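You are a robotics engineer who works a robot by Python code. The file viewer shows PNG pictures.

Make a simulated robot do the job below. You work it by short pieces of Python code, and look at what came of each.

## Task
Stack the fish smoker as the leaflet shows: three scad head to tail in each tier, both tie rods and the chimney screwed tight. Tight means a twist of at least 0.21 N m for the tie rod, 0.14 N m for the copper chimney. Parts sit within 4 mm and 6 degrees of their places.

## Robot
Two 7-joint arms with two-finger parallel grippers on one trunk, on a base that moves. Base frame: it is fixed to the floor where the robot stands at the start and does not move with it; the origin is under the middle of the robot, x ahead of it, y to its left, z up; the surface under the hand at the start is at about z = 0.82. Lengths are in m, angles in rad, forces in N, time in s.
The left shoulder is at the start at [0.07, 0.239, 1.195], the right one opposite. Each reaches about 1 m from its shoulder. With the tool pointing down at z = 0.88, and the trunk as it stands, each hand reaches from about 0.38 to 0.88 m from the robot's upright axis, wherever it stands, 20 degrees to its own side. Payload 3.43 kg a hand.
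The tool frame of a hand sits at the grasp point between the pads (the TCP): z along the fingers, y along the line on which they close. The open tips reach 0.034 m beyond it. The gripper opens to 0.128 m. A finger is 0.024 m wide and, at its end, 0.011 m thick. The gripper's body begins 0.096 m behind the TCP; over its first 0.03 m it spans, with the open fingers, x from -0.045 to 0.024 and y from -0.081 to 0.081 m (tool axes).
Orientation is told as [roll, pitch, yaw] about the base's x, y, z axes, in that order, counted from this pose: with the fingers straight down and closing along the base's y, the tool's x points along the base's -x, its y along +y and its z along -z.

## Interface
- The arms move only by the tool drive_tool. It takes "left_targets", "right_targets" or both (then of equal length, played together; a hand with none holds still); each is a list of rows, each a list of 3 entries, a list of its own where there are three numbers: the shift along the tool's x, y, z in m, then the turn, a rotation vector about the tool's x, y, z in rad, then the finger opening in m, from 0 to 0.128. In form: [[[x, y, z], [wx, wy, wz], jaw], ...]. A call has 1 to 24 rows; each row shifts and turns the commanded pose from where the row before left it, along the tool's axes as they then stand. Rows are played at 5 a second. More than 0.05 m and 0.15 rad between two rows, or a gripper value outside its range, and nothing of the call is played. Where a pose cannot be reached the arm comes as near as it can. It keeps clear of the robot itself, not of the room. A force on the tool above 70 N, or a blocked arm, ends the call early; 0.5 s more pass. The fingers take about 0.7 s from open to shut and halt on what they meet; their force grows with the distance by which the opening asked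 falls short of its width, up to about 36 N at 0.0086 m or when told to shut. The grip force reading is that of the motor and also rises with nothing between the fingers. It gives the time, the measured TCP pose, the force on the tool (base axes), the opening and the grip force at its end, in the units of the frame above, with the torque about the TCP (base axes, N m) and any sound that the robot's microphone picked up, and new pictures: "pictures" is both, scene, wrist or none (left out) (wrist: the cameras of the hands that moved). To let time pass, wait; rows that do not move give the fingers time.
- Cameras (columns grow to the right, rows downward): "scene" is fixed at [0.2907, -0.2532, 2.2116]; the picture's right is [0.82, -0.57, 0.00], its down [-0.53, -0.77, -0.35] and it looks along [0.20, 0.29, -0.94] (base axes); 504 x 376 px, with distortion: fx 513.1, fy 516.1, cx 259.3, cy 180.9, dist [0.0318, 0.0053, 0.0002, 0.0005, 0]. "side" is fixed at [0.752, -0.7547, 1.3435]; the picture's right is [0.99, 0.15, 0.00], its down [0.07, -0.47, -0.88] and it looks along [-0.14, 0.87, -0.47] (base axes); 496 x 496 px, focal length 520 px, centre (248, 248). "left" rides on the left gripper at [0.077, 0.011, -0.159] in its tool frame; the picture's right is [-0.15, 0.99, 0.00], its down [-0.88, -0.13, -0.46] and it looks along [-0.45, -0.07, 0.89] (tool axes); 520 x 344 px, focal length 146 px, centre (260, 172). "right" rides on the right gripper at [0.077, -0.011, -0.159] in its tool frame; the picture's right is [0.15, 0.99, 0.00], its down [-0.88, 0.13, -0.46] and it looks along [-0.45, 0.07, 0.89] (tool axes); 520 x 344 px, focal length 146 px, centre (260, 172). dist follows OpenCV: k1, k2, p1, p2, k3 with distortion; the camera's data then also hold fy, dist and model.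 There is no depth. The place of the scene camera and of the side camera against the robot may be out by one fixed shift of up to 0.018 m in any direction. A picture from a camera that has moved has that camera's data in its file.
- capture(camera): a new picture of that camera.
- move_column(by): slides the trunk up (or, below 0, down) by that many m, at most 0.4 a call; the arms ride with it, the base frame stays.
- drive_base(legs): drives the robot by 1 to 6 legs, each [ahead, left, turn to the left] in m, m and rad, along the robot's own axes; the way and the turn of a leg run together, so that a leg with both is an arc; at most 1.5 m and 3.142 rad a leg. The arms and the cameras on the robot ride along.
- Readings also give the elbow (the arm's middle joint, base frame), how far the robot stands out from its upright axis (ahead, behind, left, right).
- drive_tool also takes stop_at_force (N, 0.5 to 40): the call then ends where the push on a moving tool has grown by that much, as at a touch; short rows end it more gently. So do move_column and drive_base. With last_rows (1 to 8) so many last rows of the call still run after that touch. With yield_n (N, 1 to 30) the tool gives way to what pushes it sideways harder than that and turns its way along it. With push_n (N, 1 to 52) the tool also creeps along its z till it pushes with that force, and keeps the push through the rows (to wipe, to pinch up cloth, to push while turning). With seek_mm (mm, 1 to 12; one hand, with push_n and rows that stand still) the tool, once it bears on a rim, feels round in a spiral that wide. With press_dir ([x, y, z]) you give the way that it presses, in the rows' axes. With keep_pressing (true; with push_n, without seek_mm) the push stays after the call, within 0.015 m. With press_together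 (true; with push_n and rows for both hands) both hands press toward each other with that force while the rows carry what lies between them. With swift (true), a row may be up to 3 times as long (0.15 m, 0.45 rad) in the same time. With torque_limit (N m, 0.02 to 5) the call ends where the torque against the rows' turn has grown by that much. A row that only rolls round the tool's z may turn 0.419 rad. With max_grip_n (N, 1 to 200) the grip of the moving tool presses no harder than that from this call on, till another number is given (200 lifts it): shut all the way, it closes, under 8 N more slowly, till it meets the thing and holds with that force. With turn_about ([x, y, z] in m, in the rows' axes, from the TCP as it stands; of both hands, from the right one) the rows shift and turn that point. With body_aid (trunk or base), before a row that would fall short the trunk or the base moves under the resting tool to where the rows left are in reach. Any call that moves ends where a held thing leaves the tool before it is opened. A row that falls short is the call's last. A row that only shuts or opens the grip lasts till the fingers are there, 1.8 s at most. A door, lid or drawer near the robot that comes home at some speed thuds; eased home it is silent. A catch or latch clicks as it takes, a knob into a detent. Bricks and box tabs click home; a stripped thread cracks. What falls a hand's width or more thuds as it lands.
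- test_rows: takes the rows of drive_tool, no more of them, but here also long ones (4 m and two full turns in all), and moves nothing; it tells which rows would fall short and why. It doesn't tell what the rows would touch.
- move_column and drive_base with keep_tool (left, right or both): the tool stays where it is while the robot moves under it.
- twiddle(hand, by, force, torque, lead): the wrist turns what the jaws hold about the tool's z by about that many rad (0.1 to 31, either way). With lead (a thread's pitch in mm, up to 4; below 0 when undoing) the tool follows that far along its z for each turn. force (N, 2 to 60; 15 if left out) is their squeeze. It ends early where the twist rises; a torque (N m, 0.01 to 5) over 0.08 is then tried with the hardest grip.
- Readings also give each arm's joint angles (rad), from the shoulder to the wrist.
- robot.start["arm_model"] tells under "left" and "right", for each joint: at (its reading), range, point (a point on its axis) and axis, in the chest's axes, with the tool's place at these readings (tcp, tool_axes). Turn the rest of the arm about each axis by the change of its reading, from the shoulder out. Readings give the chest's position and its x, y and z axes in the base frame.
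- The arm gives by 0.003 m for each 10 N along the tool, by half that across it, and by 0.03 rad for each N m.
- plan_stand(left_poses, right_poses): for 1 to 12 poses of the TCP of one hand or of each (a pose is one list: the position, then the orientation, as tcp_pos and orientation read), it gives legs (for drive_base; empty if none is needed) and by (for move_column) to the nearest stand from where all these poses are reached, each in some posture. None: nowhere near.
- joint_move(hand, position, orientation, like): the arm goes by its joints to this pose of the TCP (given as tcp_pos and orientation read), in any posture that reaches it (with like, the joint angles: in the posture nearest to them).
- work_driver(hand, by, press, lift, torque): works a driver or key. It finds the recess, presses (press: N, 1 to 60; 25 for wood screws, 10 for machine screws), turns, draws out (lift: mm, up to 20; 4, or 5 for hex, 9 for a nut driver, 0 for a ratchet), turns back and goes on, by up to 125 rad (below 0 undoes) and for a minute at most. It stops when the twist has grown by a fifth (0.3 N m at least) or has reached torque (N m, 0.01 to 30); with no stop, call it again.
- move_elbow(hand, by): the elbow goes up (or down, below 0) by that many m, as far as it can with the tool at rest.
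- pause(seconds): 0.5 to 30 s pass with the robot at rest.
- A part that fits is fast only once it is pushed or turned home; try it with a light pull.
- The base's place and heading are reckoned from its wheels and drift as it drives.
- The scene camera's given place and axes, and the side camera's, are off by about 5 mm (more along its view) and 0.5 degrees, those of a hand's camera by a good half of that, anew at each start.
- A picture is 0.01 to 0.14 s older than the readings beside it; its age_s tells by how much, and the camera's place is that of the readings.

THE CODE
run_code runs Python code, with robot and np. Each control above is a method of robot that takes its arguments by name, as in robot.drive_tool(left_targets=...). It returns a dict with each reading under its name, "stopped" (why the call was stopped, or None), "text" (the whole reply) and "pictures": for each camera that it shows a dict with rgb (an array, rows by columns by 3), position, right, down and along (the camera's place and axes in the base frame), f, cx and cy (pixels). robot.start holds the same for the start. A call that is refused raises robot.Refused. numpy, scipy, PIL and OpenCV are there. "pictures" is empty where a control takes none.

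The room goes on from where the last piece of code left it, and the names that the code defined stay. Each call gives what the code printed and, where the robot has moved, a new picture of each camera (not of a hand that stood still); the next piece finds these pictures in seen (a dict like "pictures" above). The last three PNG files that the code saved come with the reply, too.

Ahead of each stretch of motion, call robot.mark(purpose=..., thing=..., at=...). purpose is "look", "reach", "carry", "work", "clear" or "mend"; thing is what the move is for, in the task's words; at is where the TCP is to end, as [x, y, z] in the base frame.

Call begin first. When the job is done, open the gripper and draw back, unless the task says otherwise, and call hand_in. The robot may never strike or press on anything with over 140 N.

Request:
begin()

```text
The code runs in /workdir/runs/start0.
time_s: 0.0
left_tcp_pos: [0.463, 0.335, 1.1633]
left_orientation: [-0.002, -0.001, -0.002]
left_contact_force: [0.4, 0.9, -1.0]
left_torque: [-0.01, 0.0, -0.03]
left_width: 0.1281
left_finger_force: 0.1
left_joint angles: [-0.333, 2.34, 0.504, 2.08, 2.238, -1.279, 0.735]
left_elbow: [0.1987, 0.5351, 1.4788]
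right_tcp_pos: [0.4992, -0.1504, 1.163]
right_orientation: [-0.001, 0.001, 0.0]
right_contact_force: [0.9, -0.6, 0.4]
right_torque: [-0.02, 0.02, -0.03]
right_width: 0.128
right_finger_force: 0.1
right_joint angles: [1.749, 0.604, -1.203, 1.979, -1.232, 1.932, -1.677]
right_elbow: [0.4311, -0.4576, 1.2721]
trunk travel left (down, up): [-0.675, 0.265]
robot x, y, heading: [0.0003, -0.0007, -0.0]
stands out: [0.546, 0.299, 0.625, 0.535]
chest position: [0.0047, 0.0017, 1.1948]
chest axes: [[1.0, 0.0, -0.0035], [0.0, 1.0, -0.0006], [0.0035, 0.0006, 1.0]]
at 0 s; pictures: scene, right, left, side
```

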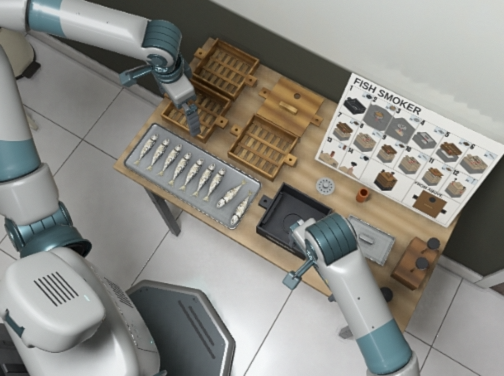

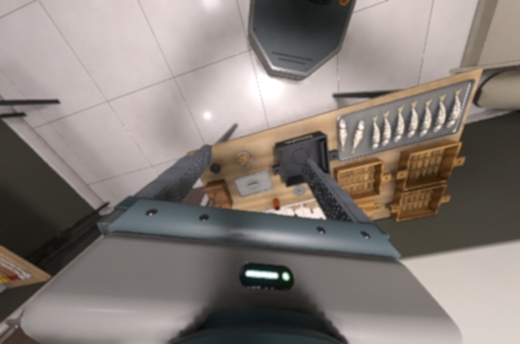

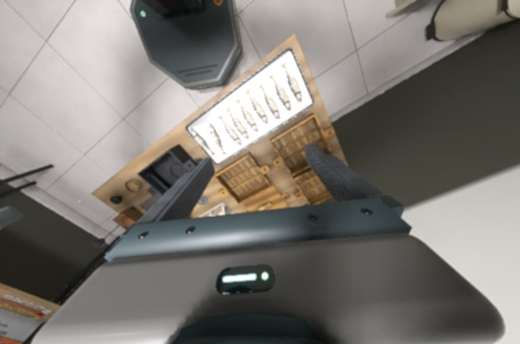

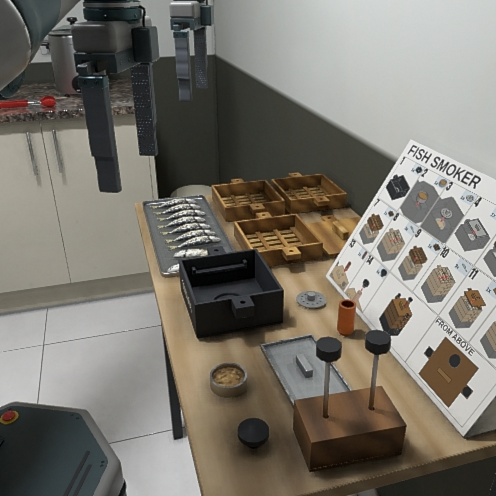

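```python
import numpy as np, cv2
from PIL import Image
print(robot.start.keys())
P=robot.start['pictures']
for k,v in P.items():
    print(k,{a:(b if a!='rgb' else b.shape) for a,b in v.items()})
def save(img,name,box=None,s=4):
    if box: img=img[box[1]:box[3],box[0]:box[2]]
    im=cv2.resize(np.ascontiguousarray(img),None,fx=s,fy=s,interpolation=cv2.INTER_CUBIC)
    Image.fromarray(im).save(name)
save(P['scene']['rgb'],'a.png',(305,60,504,240),6)
save(P['side']['rgb'],'b.png',(316,130,496,440),5)
save(P['scene']['rgb'],'c.png',(100,20,460,330),4)
print(robot.start['arm_model'])
```

```text
dict_keys(['stopped', 'text', 'time_s', 'left_tcp_pos', 'left_orientation', 'left_contact_force', 'left_torque', 'left_width', 'left_finger_force', 'left_joint angles', 'left_elbow', 'right_tcp_pos', 'right_orientation', 'right_contact_force', 'right_torque', 'right_width', 'right_finger_force', 'right_joint angles', 'right_elbow', 'trunk travel left (down, up)', 'robot x, y, heading', 'stands out', 'chest position', 'chest axes', 'pictures', 'arm_model'])
scene {'position': array([ 0.2907, -0.2532,  2.2116]), 'right': array([ 0.8216, -0.5701,  0.    ]), 'down': array([-0.5331, -0.7683, -0.3544]), 'along': array([ 0.202 ,  0.2911, -0.9351]), 'f': 513.1, 'cx': 259.3, 'cy': 180.9, 'fy': 516.1, 'dist': array([0.0318, 0.0053, 0.0002, 0.0005, 0.    ]), 'model': 'radial', 'age_s': 0.045, 'rgb': (376, 504, 3)}
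right {'position': array([ 0.422 , -0.1615,  1.3209]), 'right': array([-1.464e-01,  9.892e-01, -3.000e-04]), 'down': array([0.8816, 0.1306, 0.4536]), 'along': array([ 0.4488,  0.0662, -0.8912]), 'f': 146.3, 'cx': 260.0, 'cy': 172.0, 'age_s': 0.027, 'rgb': (344, 520, 3)}
left {'position': array([0.3858, 0.3475, 1.3226]), 'right': array([ 0.1477,  0.989 , -0.0019]), 'down': array([ 0.8804, -0.1306,  0.4558]), 'along': array([ 0.4506, -0.069 , -0.89  ]), 'f': 146.3, 'cx': 260.0, 'cy': 172.0, 'age_s': 0.04, 'rgb': (344, 520, 3)}
side {'position': array([ 0.752 , -0.7547,  1.3435]), 'right': array([0.9881, 0.154 , 0.    ]), 'down': array([ 0.0728, -0.4668, -0.8814]), 'along': array([-0.1358,  0.8708, -0.4724]), 'f': 519.7, 'cx': 248.0, 'cy': 248.0, 'age_s': 0.032, 'rgb': (496, 496, 3)}
{'left': {'at': [-0.33406, 2.34066, 0.50423, 2.08061, 2.23769, -1.27863, 0.73513], 'range': [[-1.15192, 2.96706], [-0.40143, 2.56563], [-2.56563, 2.56563], [0.03491, 2.51327], [-2.86234, 2.86234], [-2.00713, 2.00713], [-3.00197, 3.00197]], 'point': [[0.0658, 0.1626, 0.0007], [0.0658, 0.2388, 0.0007], [0.0949, 0.331, 0.0854], [0.1933, 0.5352, 0.2844], [0.2913, 0.481, 0.2733], [0.454, 0.3336, 0.2085], [0.4544, 0.3336, 0.1535]], 'axis': [[0.0, -1.0, -0.0006], [0.9459, 0.0002, -0.3245], [-0.2259, -0.7177, -0.6587], [0.2529, 0.6098, -0.7511], [-0.7109, 0.6437, 0.2833], [-0.6721, -0.7405, -0.0039], [-0.0063, 0.0004, 1.0]], 'slides': [False, False, False, False, False, False, False], 'tcp': [0.4555, 0.3336, -0.0275], 'tool_axes': [[-1.0, 0.0019, -0.0063], [0.0019, 1.0, -0.0004], [0.0063, -0.0004, -1.0]]}, 'right': {'at': [1.74917, 0.60406, -1.20201, 1.97903, -1.2329, 1.93225, -1.67691], 'range': [[-1.15192, 2.96706], [-0.40143, 2.56563], [-2.56563, 2.56563], [0.03491, 2.51327], [-2.86234, 2.86234], [-2.00713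, 2.00713], [-3.00197, 3.00197]], 'point': [[0.0658, -0.164, 0.0005], [0.0658, -0.2401, 0.0005], [0.1699, -0.3131, 0.0195], [0.4275, -0.4584, 0.0788], [0.4681, -0.3653, 0.1273], [0.4903, -0.1525, 0.2085], [0.4906, -0.1525, 0.1535]], 'axis': [[0.0, -1.0, -0.0006], [0.1809, 0.0006, -0.9835], [0.8095, -0.5681, 0.1485], [-0.3701, -0.2972, 0.8802], [0.097, 0.9299, 0.3547], [-0.9944, 0.1059, -0.0057], [0.0058, 0.0006, -1.0]], 'slides': [False, False, False, False, False, False, False], 'tcp': [0.4917, -0.1524, -0.0275], 'tool_axes': [[-1.0, 0.0001, -0.0058], [0.0001, 1.0, 0.0006], [0.0058, 0.0006, -1.0]]}}
at 0 s; pictures: a.png, b.png, c.png
```

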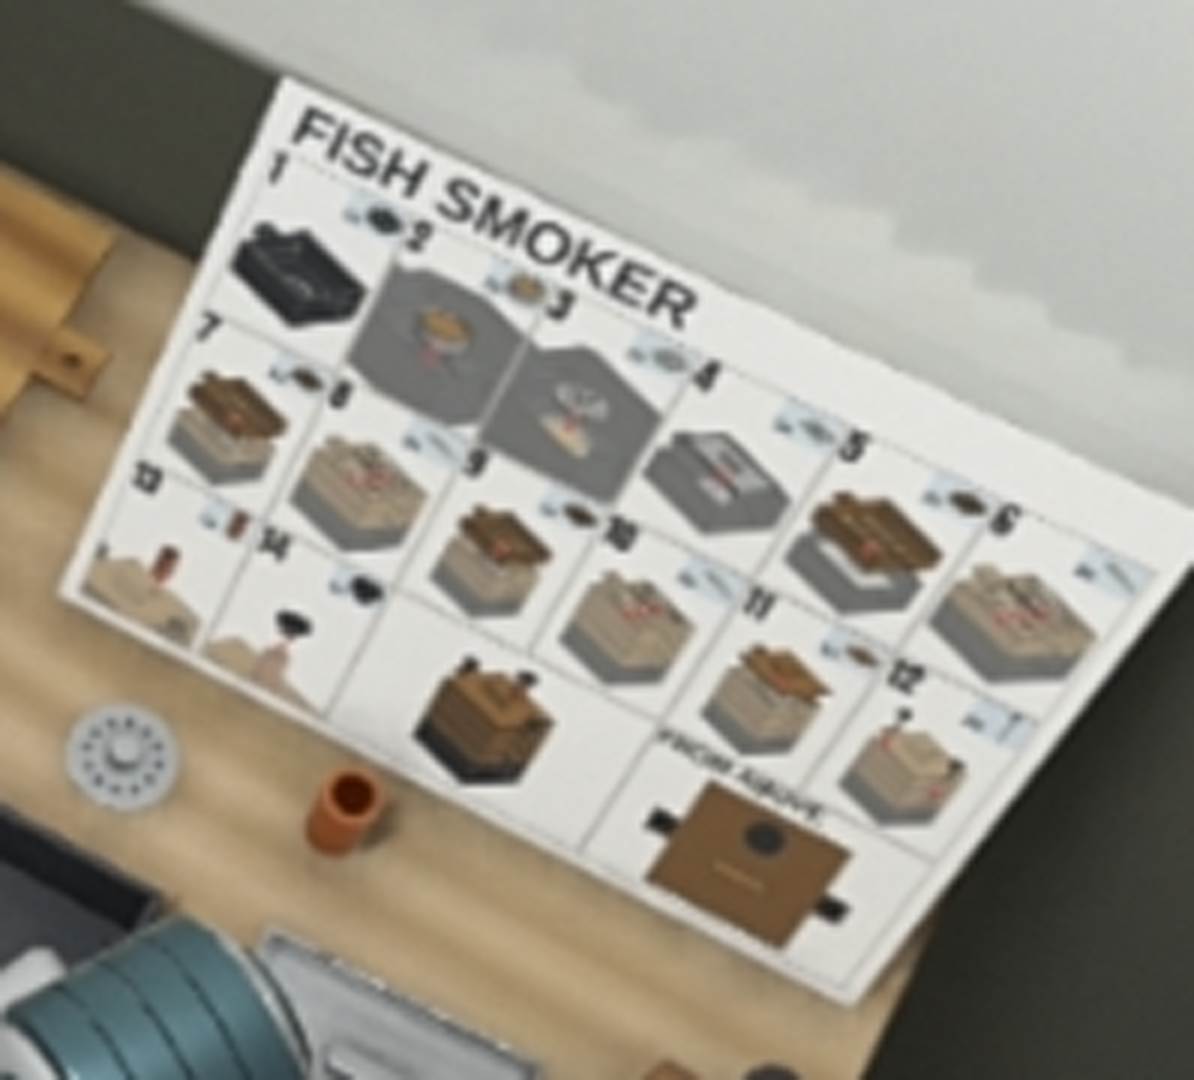

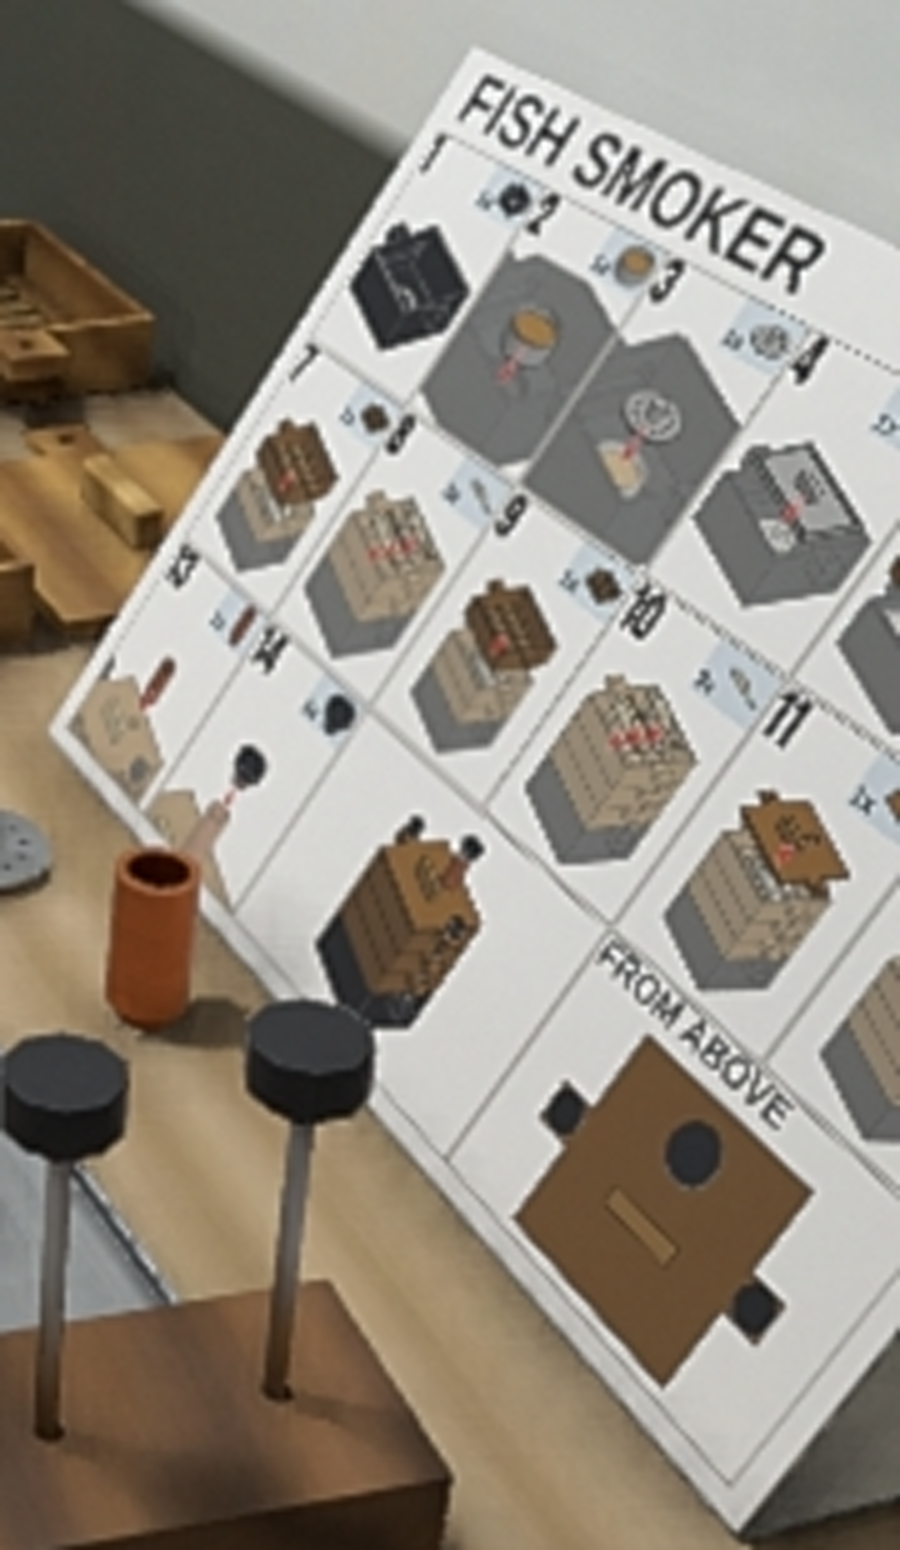

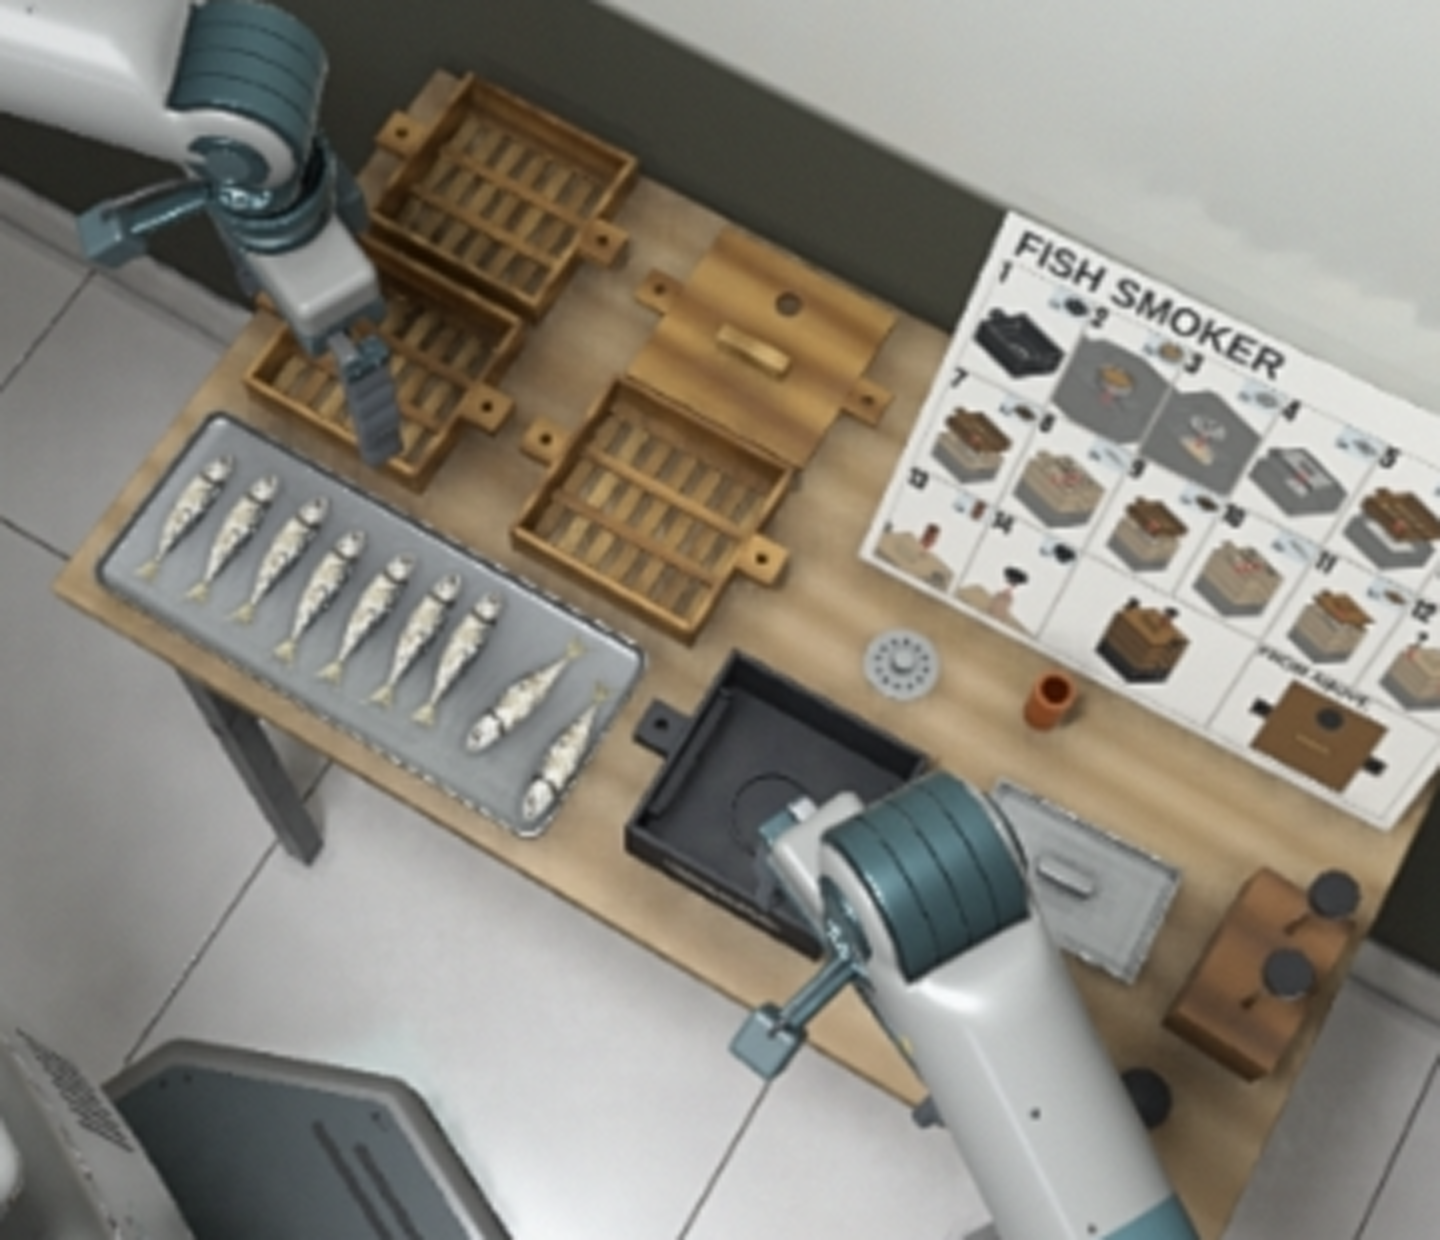

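```python
def avg(cam,n=8):
    acc=None
    for i in range(n):
        r=robot.capture(camera=cam)
        p=r['pictures'][cam]
        acc=p['rgb'].astype(float) if acc is None else acc+p['rgb']
    p=dict(p); p['rgb']=(acc/n+0.5).clip(0,255).astype(np.uint8); p['flt']=acc/n
    return p
S0=avg('scene',10); D0=avg('side',10)
print(robot.capture(camera='side')['text'])
save(D0['rgb'],'a.png',(130,160,370,350),6)
save(D0['rgb'],'b.png',(190,270,430,490),6)
src=np.float32([[352,73],[504+0,152],[446.7,227.5],[315,159]])
save(S0['rgb'],'c.png',(320,90,504,215),8)
```

```text
taken
at 0 s; pictures: a.png, b.png, c.png
```

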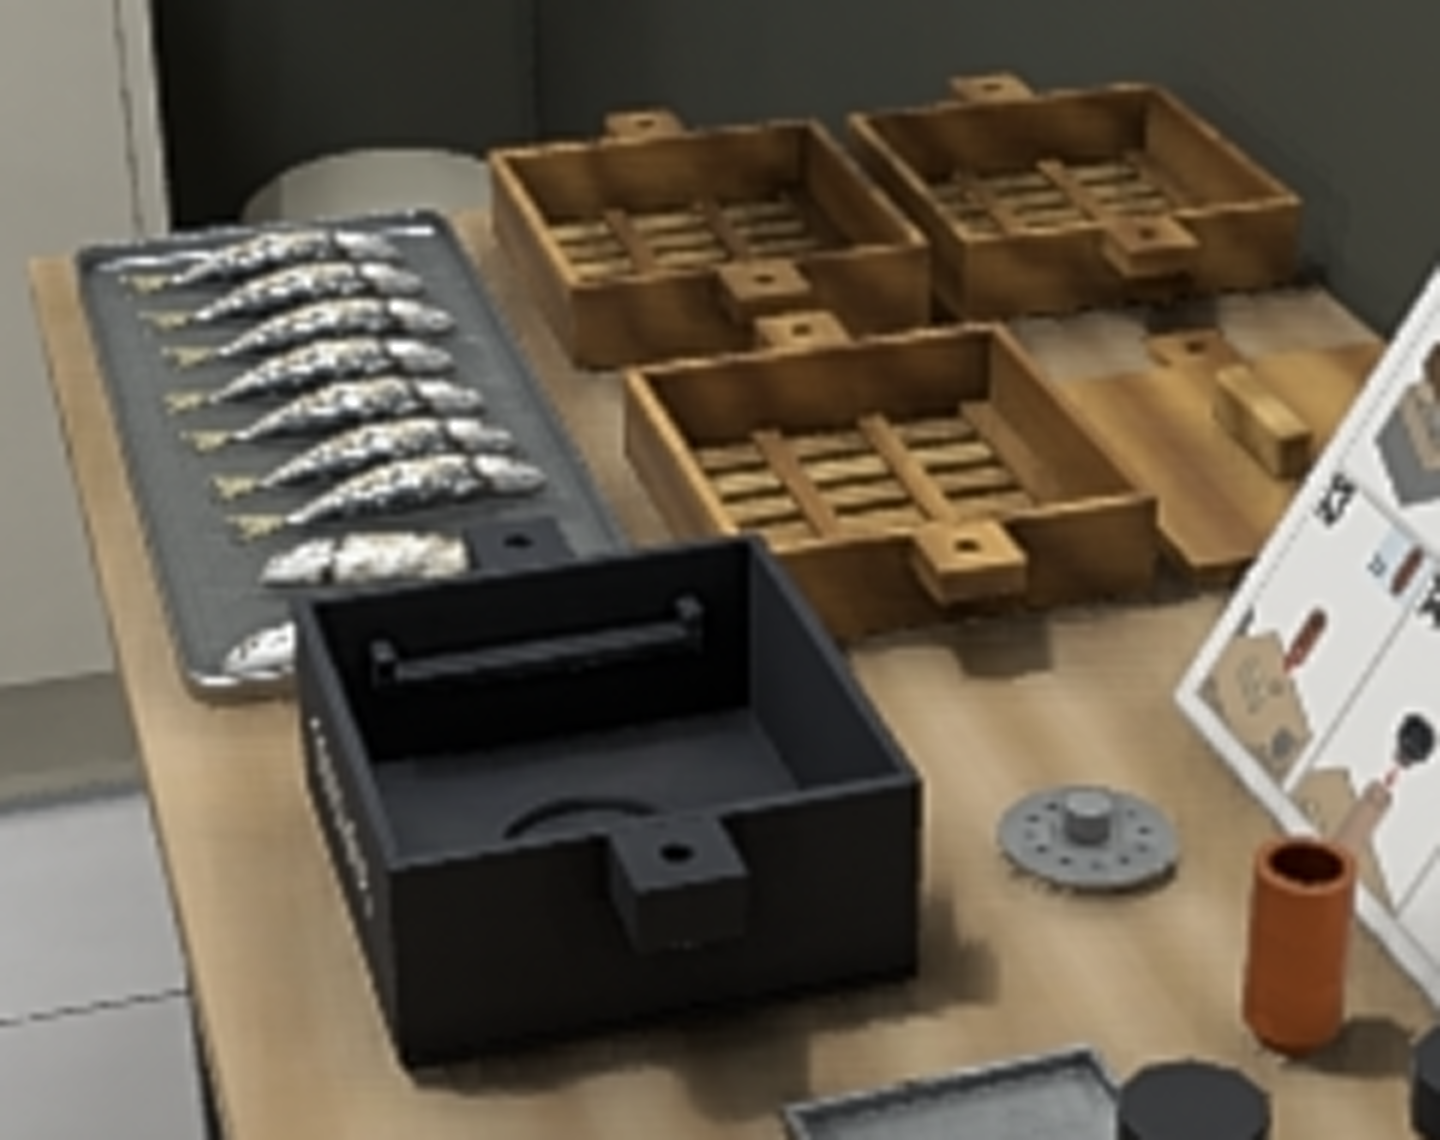

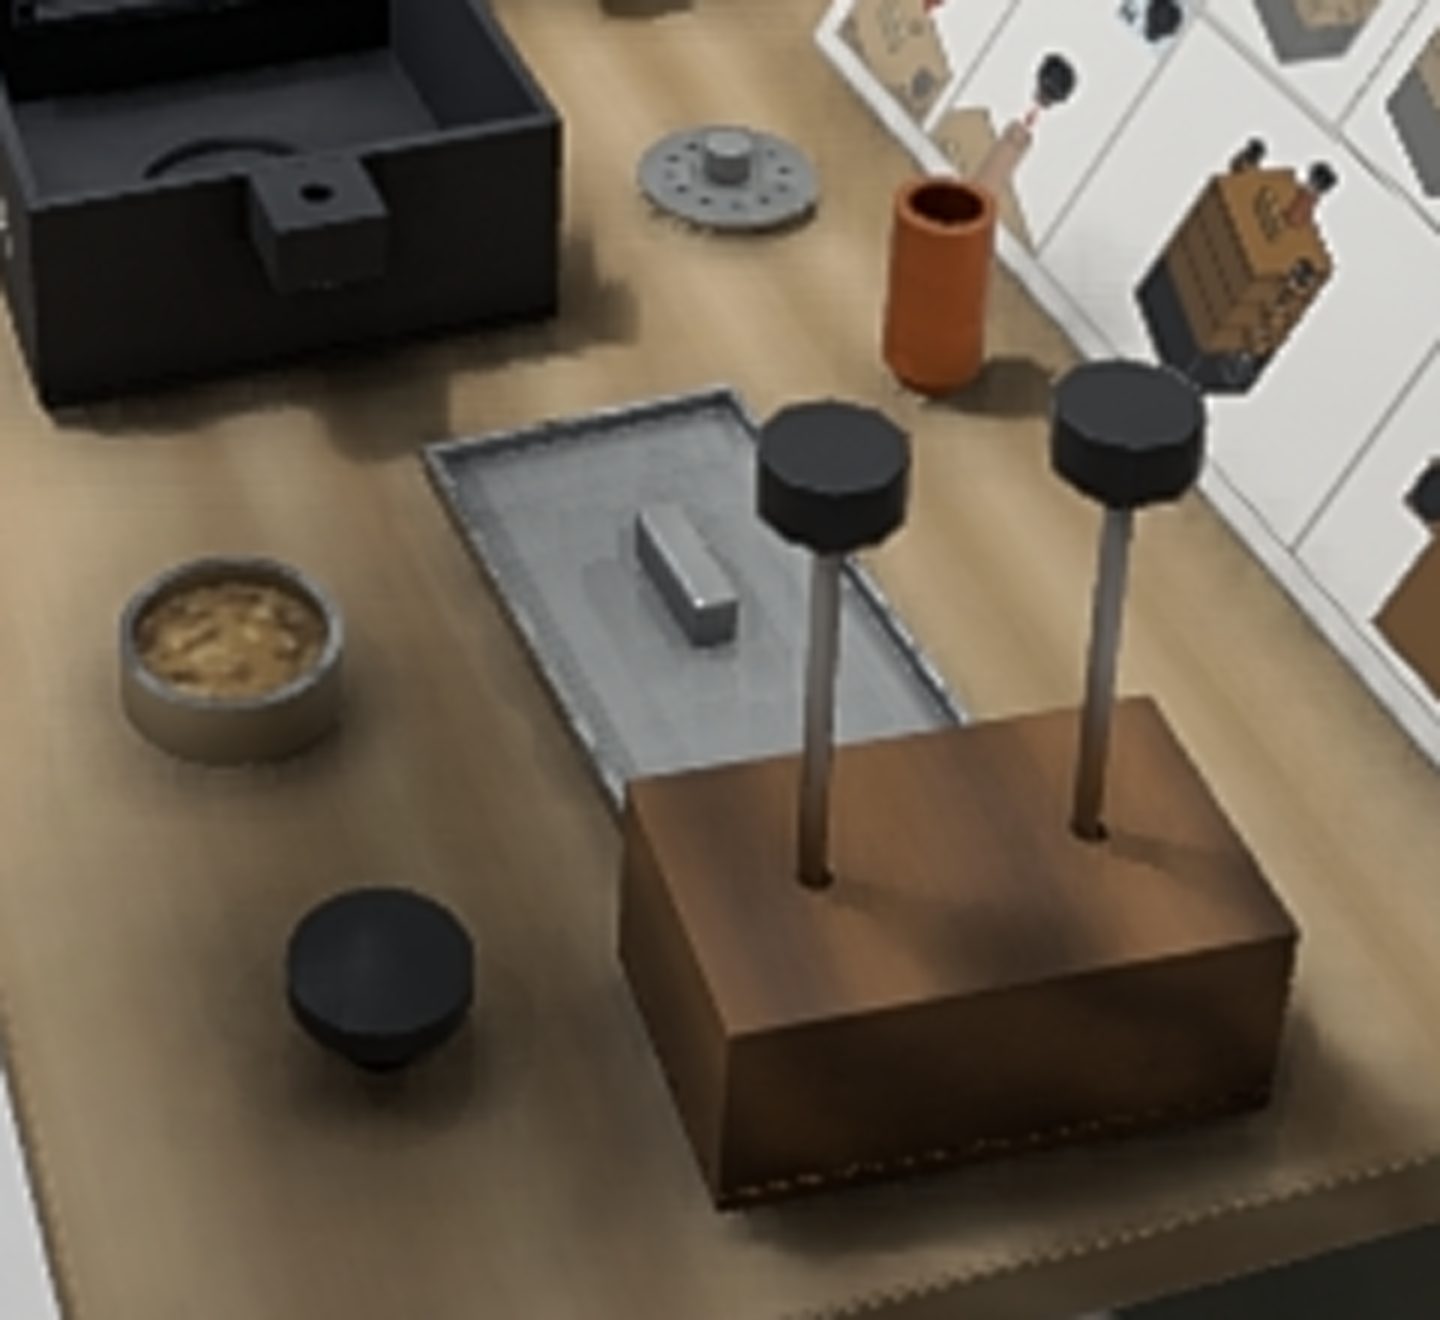

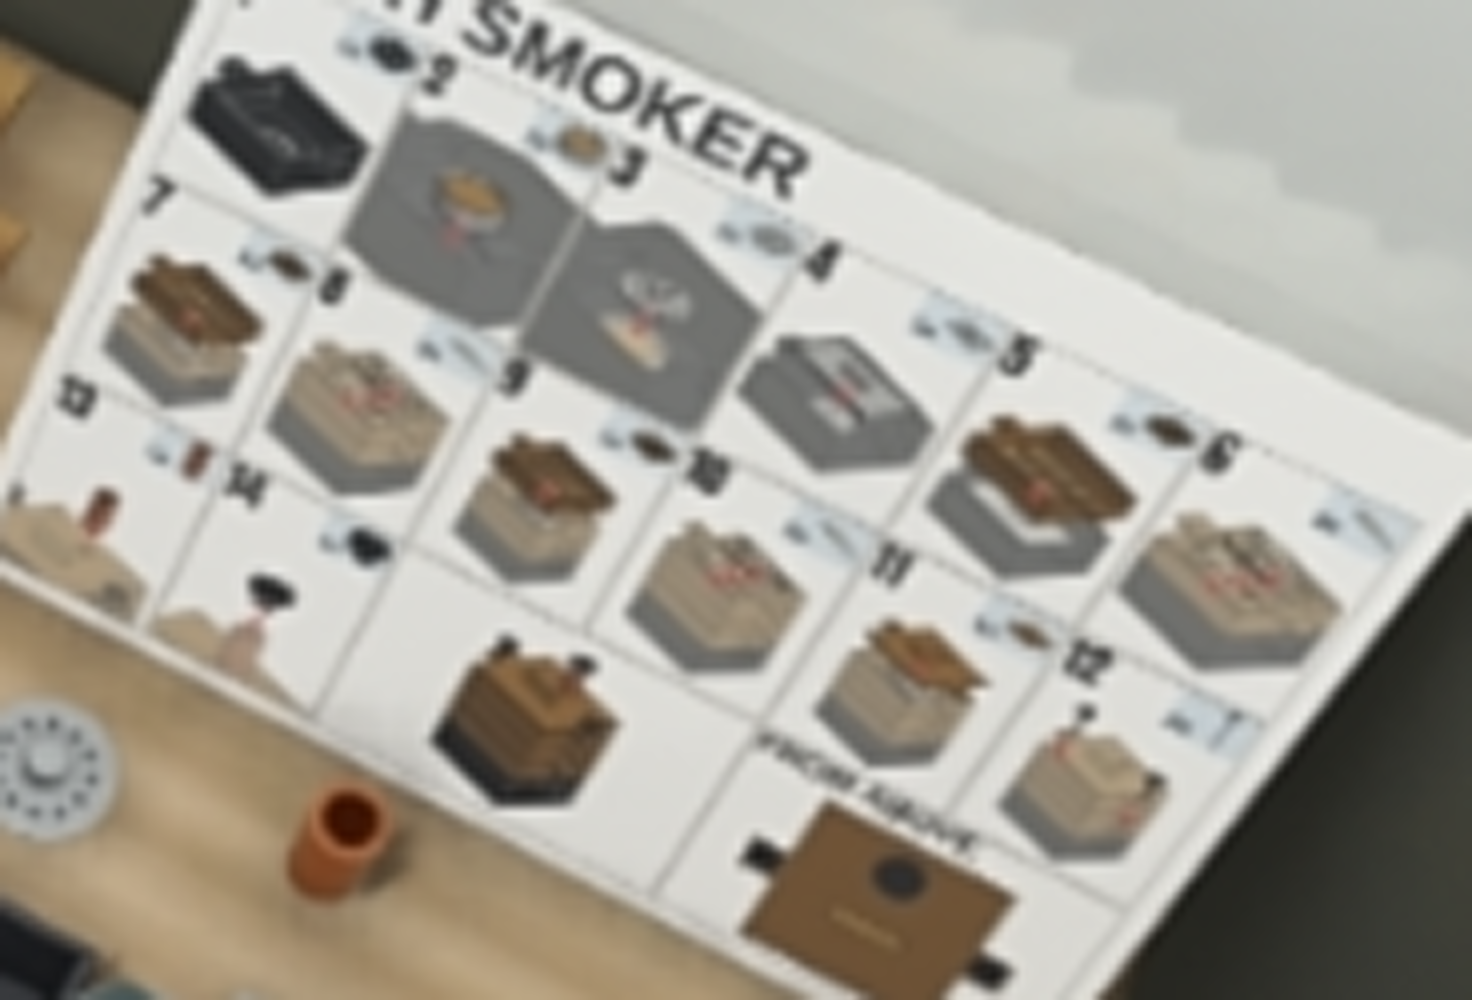

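```python
def camR(c): return np.array([c['right'],c['down'],c['along']],float)
def ray(c,u,v):
    fy=c.get('fy',c['f'])
    if 'dist' in c and c['dist'] is not None:
        K=np.array([[c['f'],0,c['cx']],[0,fy,c['cy']],[0,0,1]])
        x,y=cv2.undistortPoints(np.array([[[u,v]]],float),K,np.array(c['dist'],float))[0,0]
    else: x,y=(u-c['cx'])/c['f'],(v-c['cy'])/fy
    d=camR(c).T@np.array([x,y,1.]); return d/np.linalg.norm(d)
def proj(c,P):
    P=np.asarray(P,float); q=(P-c['position'])@camR(c).T
    x=q[...,0]/q[...,2]; y=q[...,1]/q[...,2]
    if 'dist' in c and c['dist'] is not None:
        k1,k2,p1,p2,k3=c['dist']; r2=x*x+y*y; s=1+k1*r2+k2*r2**2+k3*r2**3
        x,y=x*s+2*p1*x*y+p2*(r2+2*x*x), y*s+p1*(r2+2*y*y)+2*p2*x*y
    return np.stack([c['f']*x+c['cx'],c.get('fy',c['f'])*y+c['cy']],-1)
def onz(c,u,v,z):
    d=ray(c,u,v); return c['position']+d*(z-c['position'][2])/d[2]
def tri(*obs):
    A=np.zeros((3,3)); b=np.zeros(3)
    for c,u,v in obs:
        d=ray(c,u,v); M=np.eye(3)-np.outer(d,d); A+=M; b+=M@c['position']
    p=np.linalg.solve(A,b)
    return p,[np.round(proj(c,p)-[u,v],1) for c,u,v in obs]
def ortho(c,z,xr,yr,res=0.0005,grid=0.05,off=0.0):
    # picture: up=+x, right=-y
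    xs=np.arange(xr[1],xr[0],-res); ys=np.arange(yr[1],yr[0],-res)
    X,Y=np.meshgrid(xs,ys,indexing='ij')
    uv=proj(c,np.stack([X,Y,np.full_like(X,z)],-1)).astype(np.float32)
    im=cv2.remap(c['rgb'],uv[...,0]-off,uv[...,1]-off,cv2.INTER_CUBIC)
    if grid:
        for x in np.arange(np.ceil(xr[0]/grid)*grid,xr[1],grid):
            r=int(round((xr[1]-x)/res)); cv2.putText(im,'%.2f'%x,(2,r-2),0,0.4,(255,0,0),1)
            for y in np.arange(np.ceil(yr[0]/grid)*grid,yr[1],grid):
                cc=int(round((yr[1]-y)/res)); cv2.drawMarker(im,(cc,r),(0,255,255),0,6,1)
        for y in np.arange(np.ceil(yr[0]/grid)*grid,yr[1],grid):
            cc=int(round((yr[1]-y)/res)); cv2.putText(im,'%.2f'%y,(cc-14,12),0,0.4,(255,0,0),1)
    return im
Image.fromarray(ortho(S0,0.82,(0.35,1.05),(-0.55,0.7),0.0008)).save('a.png')
Image.fromarray(ortho(D0,0.82,(0.35,1.05),(-0.55,0.7),0.0008)).save('b.png')
# leaflet
def s6(x,y): return (305+(x+.5)/6-.5,60+(y+.5)/6-.5)
def d5(x,y): return (316+(x+.5)/5-.5,130+(y+.5)/5-.5)
TL=tri((S0,*s6(285,77)),(D0,*d5(473,46))); BL=tri((S0,*s6(58,593)),(D0,*d5(48,735))); BR=tri((S0,*s6(853,1007)),(D0,*d5(735,1530)))
print(TL,BL,BR)
def plane(c,o,a,b,W,H):
    U,V=np.meshgrid(np.linspace(0,1,W),np.linspace(0,1,H))
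    uv=proj(c,o+U[...,None]*a+V[...,None]*b).astype(np.float32)
    return cv2.remap(c['rgb'],uv[...,0],uv[...,1],cv2.INTER_LANCZOS4)
a=BR[0]-BL[0]; b=BL[0]-TL[0]
Image.fromarray(np.vstack([plane(S0,TL[0],a,b,1400,900),plane(D0,TL[0],a,b,1400,900)])).save('c.png')
```

```text
(array([0.90172446, 0.20941137, 1.0715455 ]), [array([-0.2,  0.2]), array([ 0.4, -0.2])]) (array([0.76918565, 0.1504381 , 0.80114596]), [array([-0.4,  0.5]), array([ 0.8, -0.3])]) (array([ 0.95384129, -0.23107502,  0.8016837 ]), [array([ 0.7, -0.6]), array([-2. ,  0.6])])
at 0 s; pictures: a.png, b.png, c.png
```

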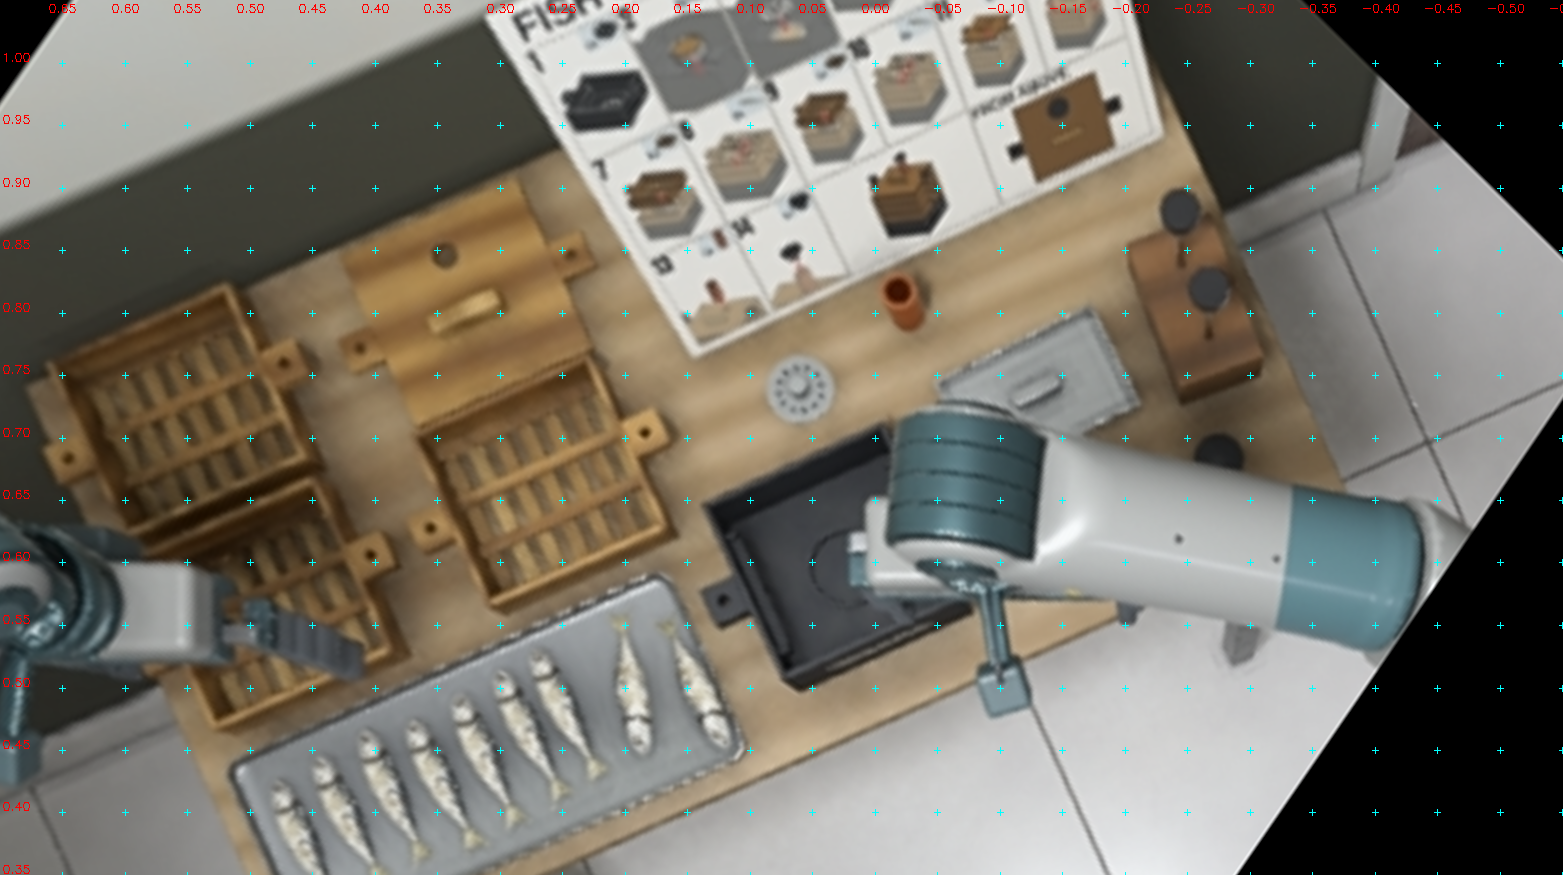

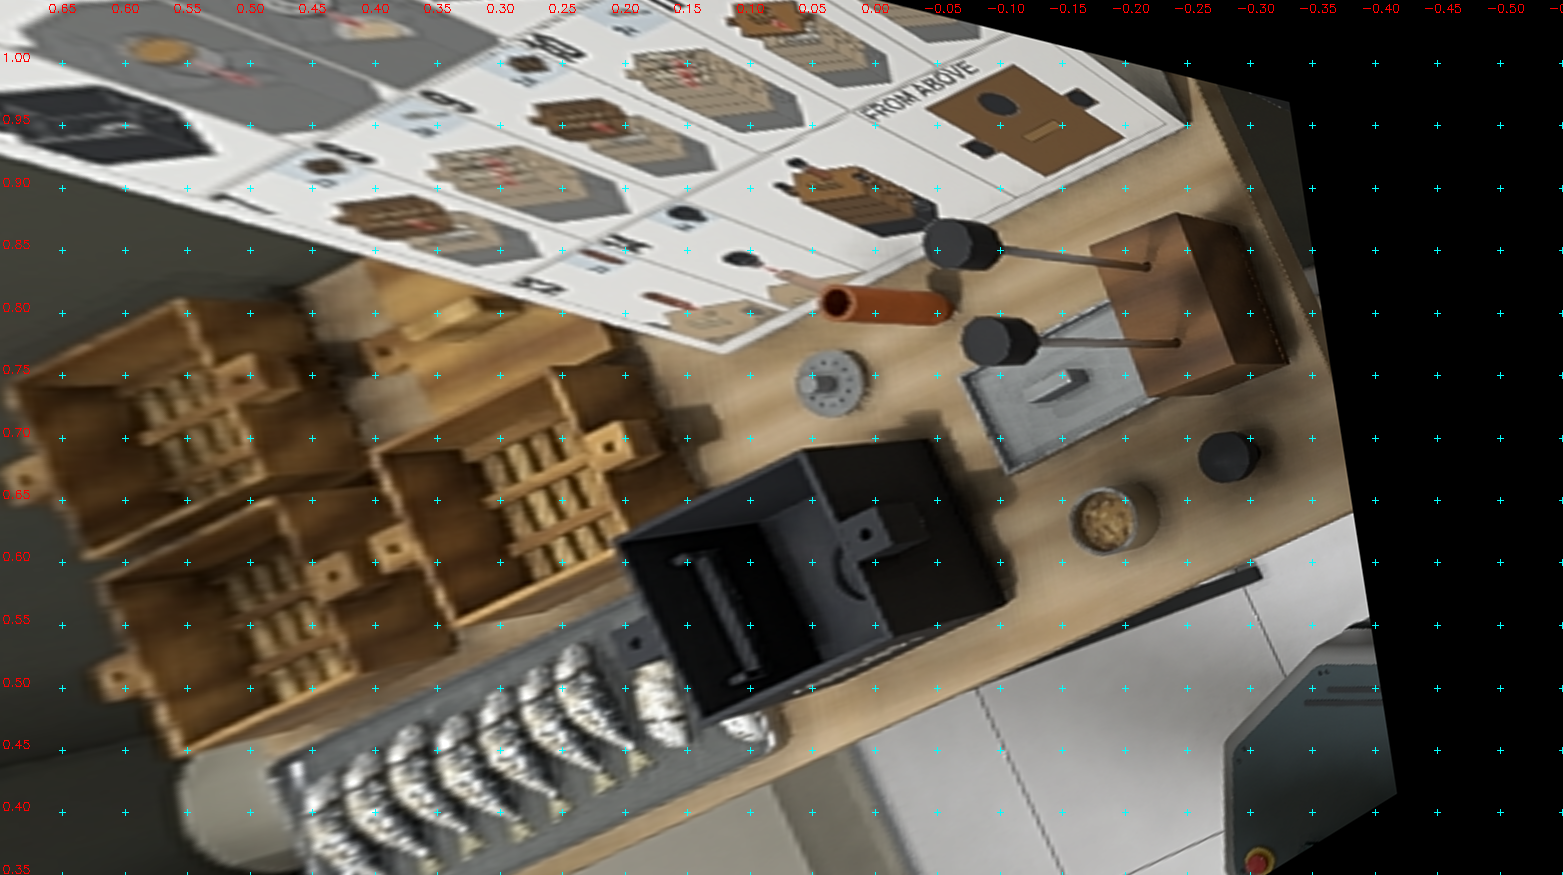

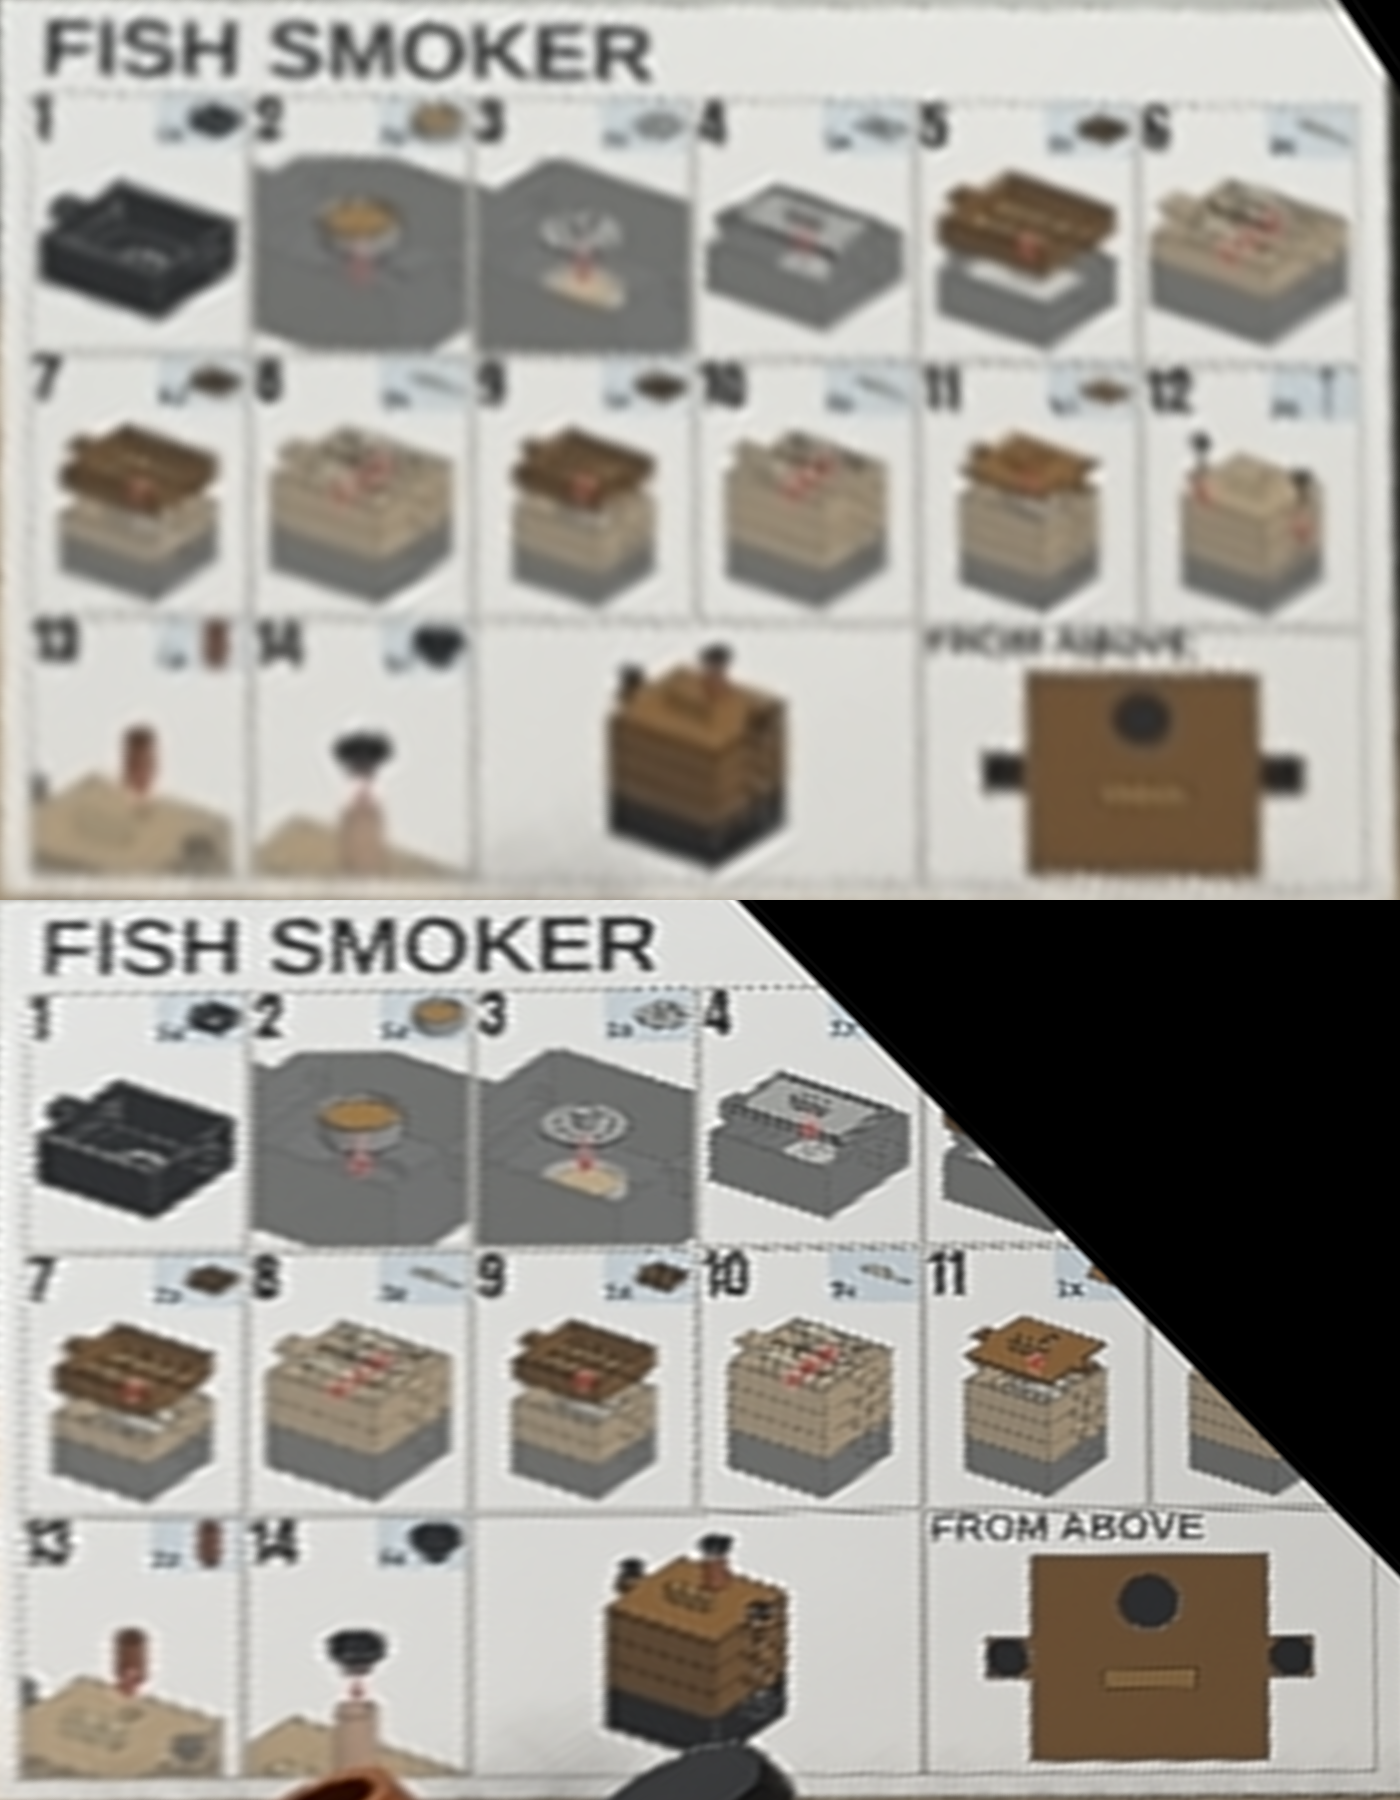

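```python
L0=avg('left',6); R0=avg('right',6)
save(L0['rgb'],'a.png',(80,20,400,230),5)
save(R0['rgb'],'b.png',(180,60,500,240),5)
th=np.radians(25.9)
for h,poses in [('left',[[0.64,0.52,0.88,0,0,th-np.pi/2]]),('left',[[0.71,0.55,0.88,0,0,th]]),('left',[[0.80,0.33,0.87,0,0,th-np.pi/2]]),('left',[[0.37,0.45,0.86,0,0,th]]),
   ('right',[[0.85,-0.23,1.2,0,0,0]]),('right',[[0.85,-0.23,1.0,0,0,0]]),('right',[[0.55,0.11,1.25,0,0,0]]),('right',[[0.74,0.05,0.86,0,0,th-np.pi/2]])]:
    r=robot.plan_stand(**{h+'_poses':poses}); print(h,poses,r['text'])
```

```text
left [[0.64, 0.52, 0.88, 0, 0, np.float64(-1.1187560505283654)]] legs: [[0.075, 0.0, 0.0]]
by: 0.0
left [[0.71, 0.55, 0.88, 0, 0, np.float64(0.4520402762665313)]] legs: [[0.075, 0.075, 0.0]]
by: 0.0
left [[0.8, 0.33, 0.87, 0, 0, np.float64(-1.1187560505283654)]] legs: [[0.15, 0.0, 0.0]]
by: 0.0
left [[0.37, 0.45, 0.86, 0, 0, np.float64(0.4520402762665313)]] legs: []
by: 0.0
right [[0.85, -0.23, 1.2, 0, 0, 0]] legs: [[0.225, 0.0, 0.0]]
by: 0.0
right [[0.85, -0.23, 1.0, 0, 0, 0]] legs: [[0.225, 0.0, 0.0]]
by: 0.0
right [[0.55, 0.11, 1.25, 0, 0, 0]] legs: [[0.075, 0.0, 0.0]]
by: 0.0
right [[0.74, 0.05, 0.86, 0, 0, np.float64(-1.1187560505283654)]] legs: [[0.15, 0.0, 0.0]]
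by: 0.0
at 0 s; pictures: scene, side, a.png, b.png
```

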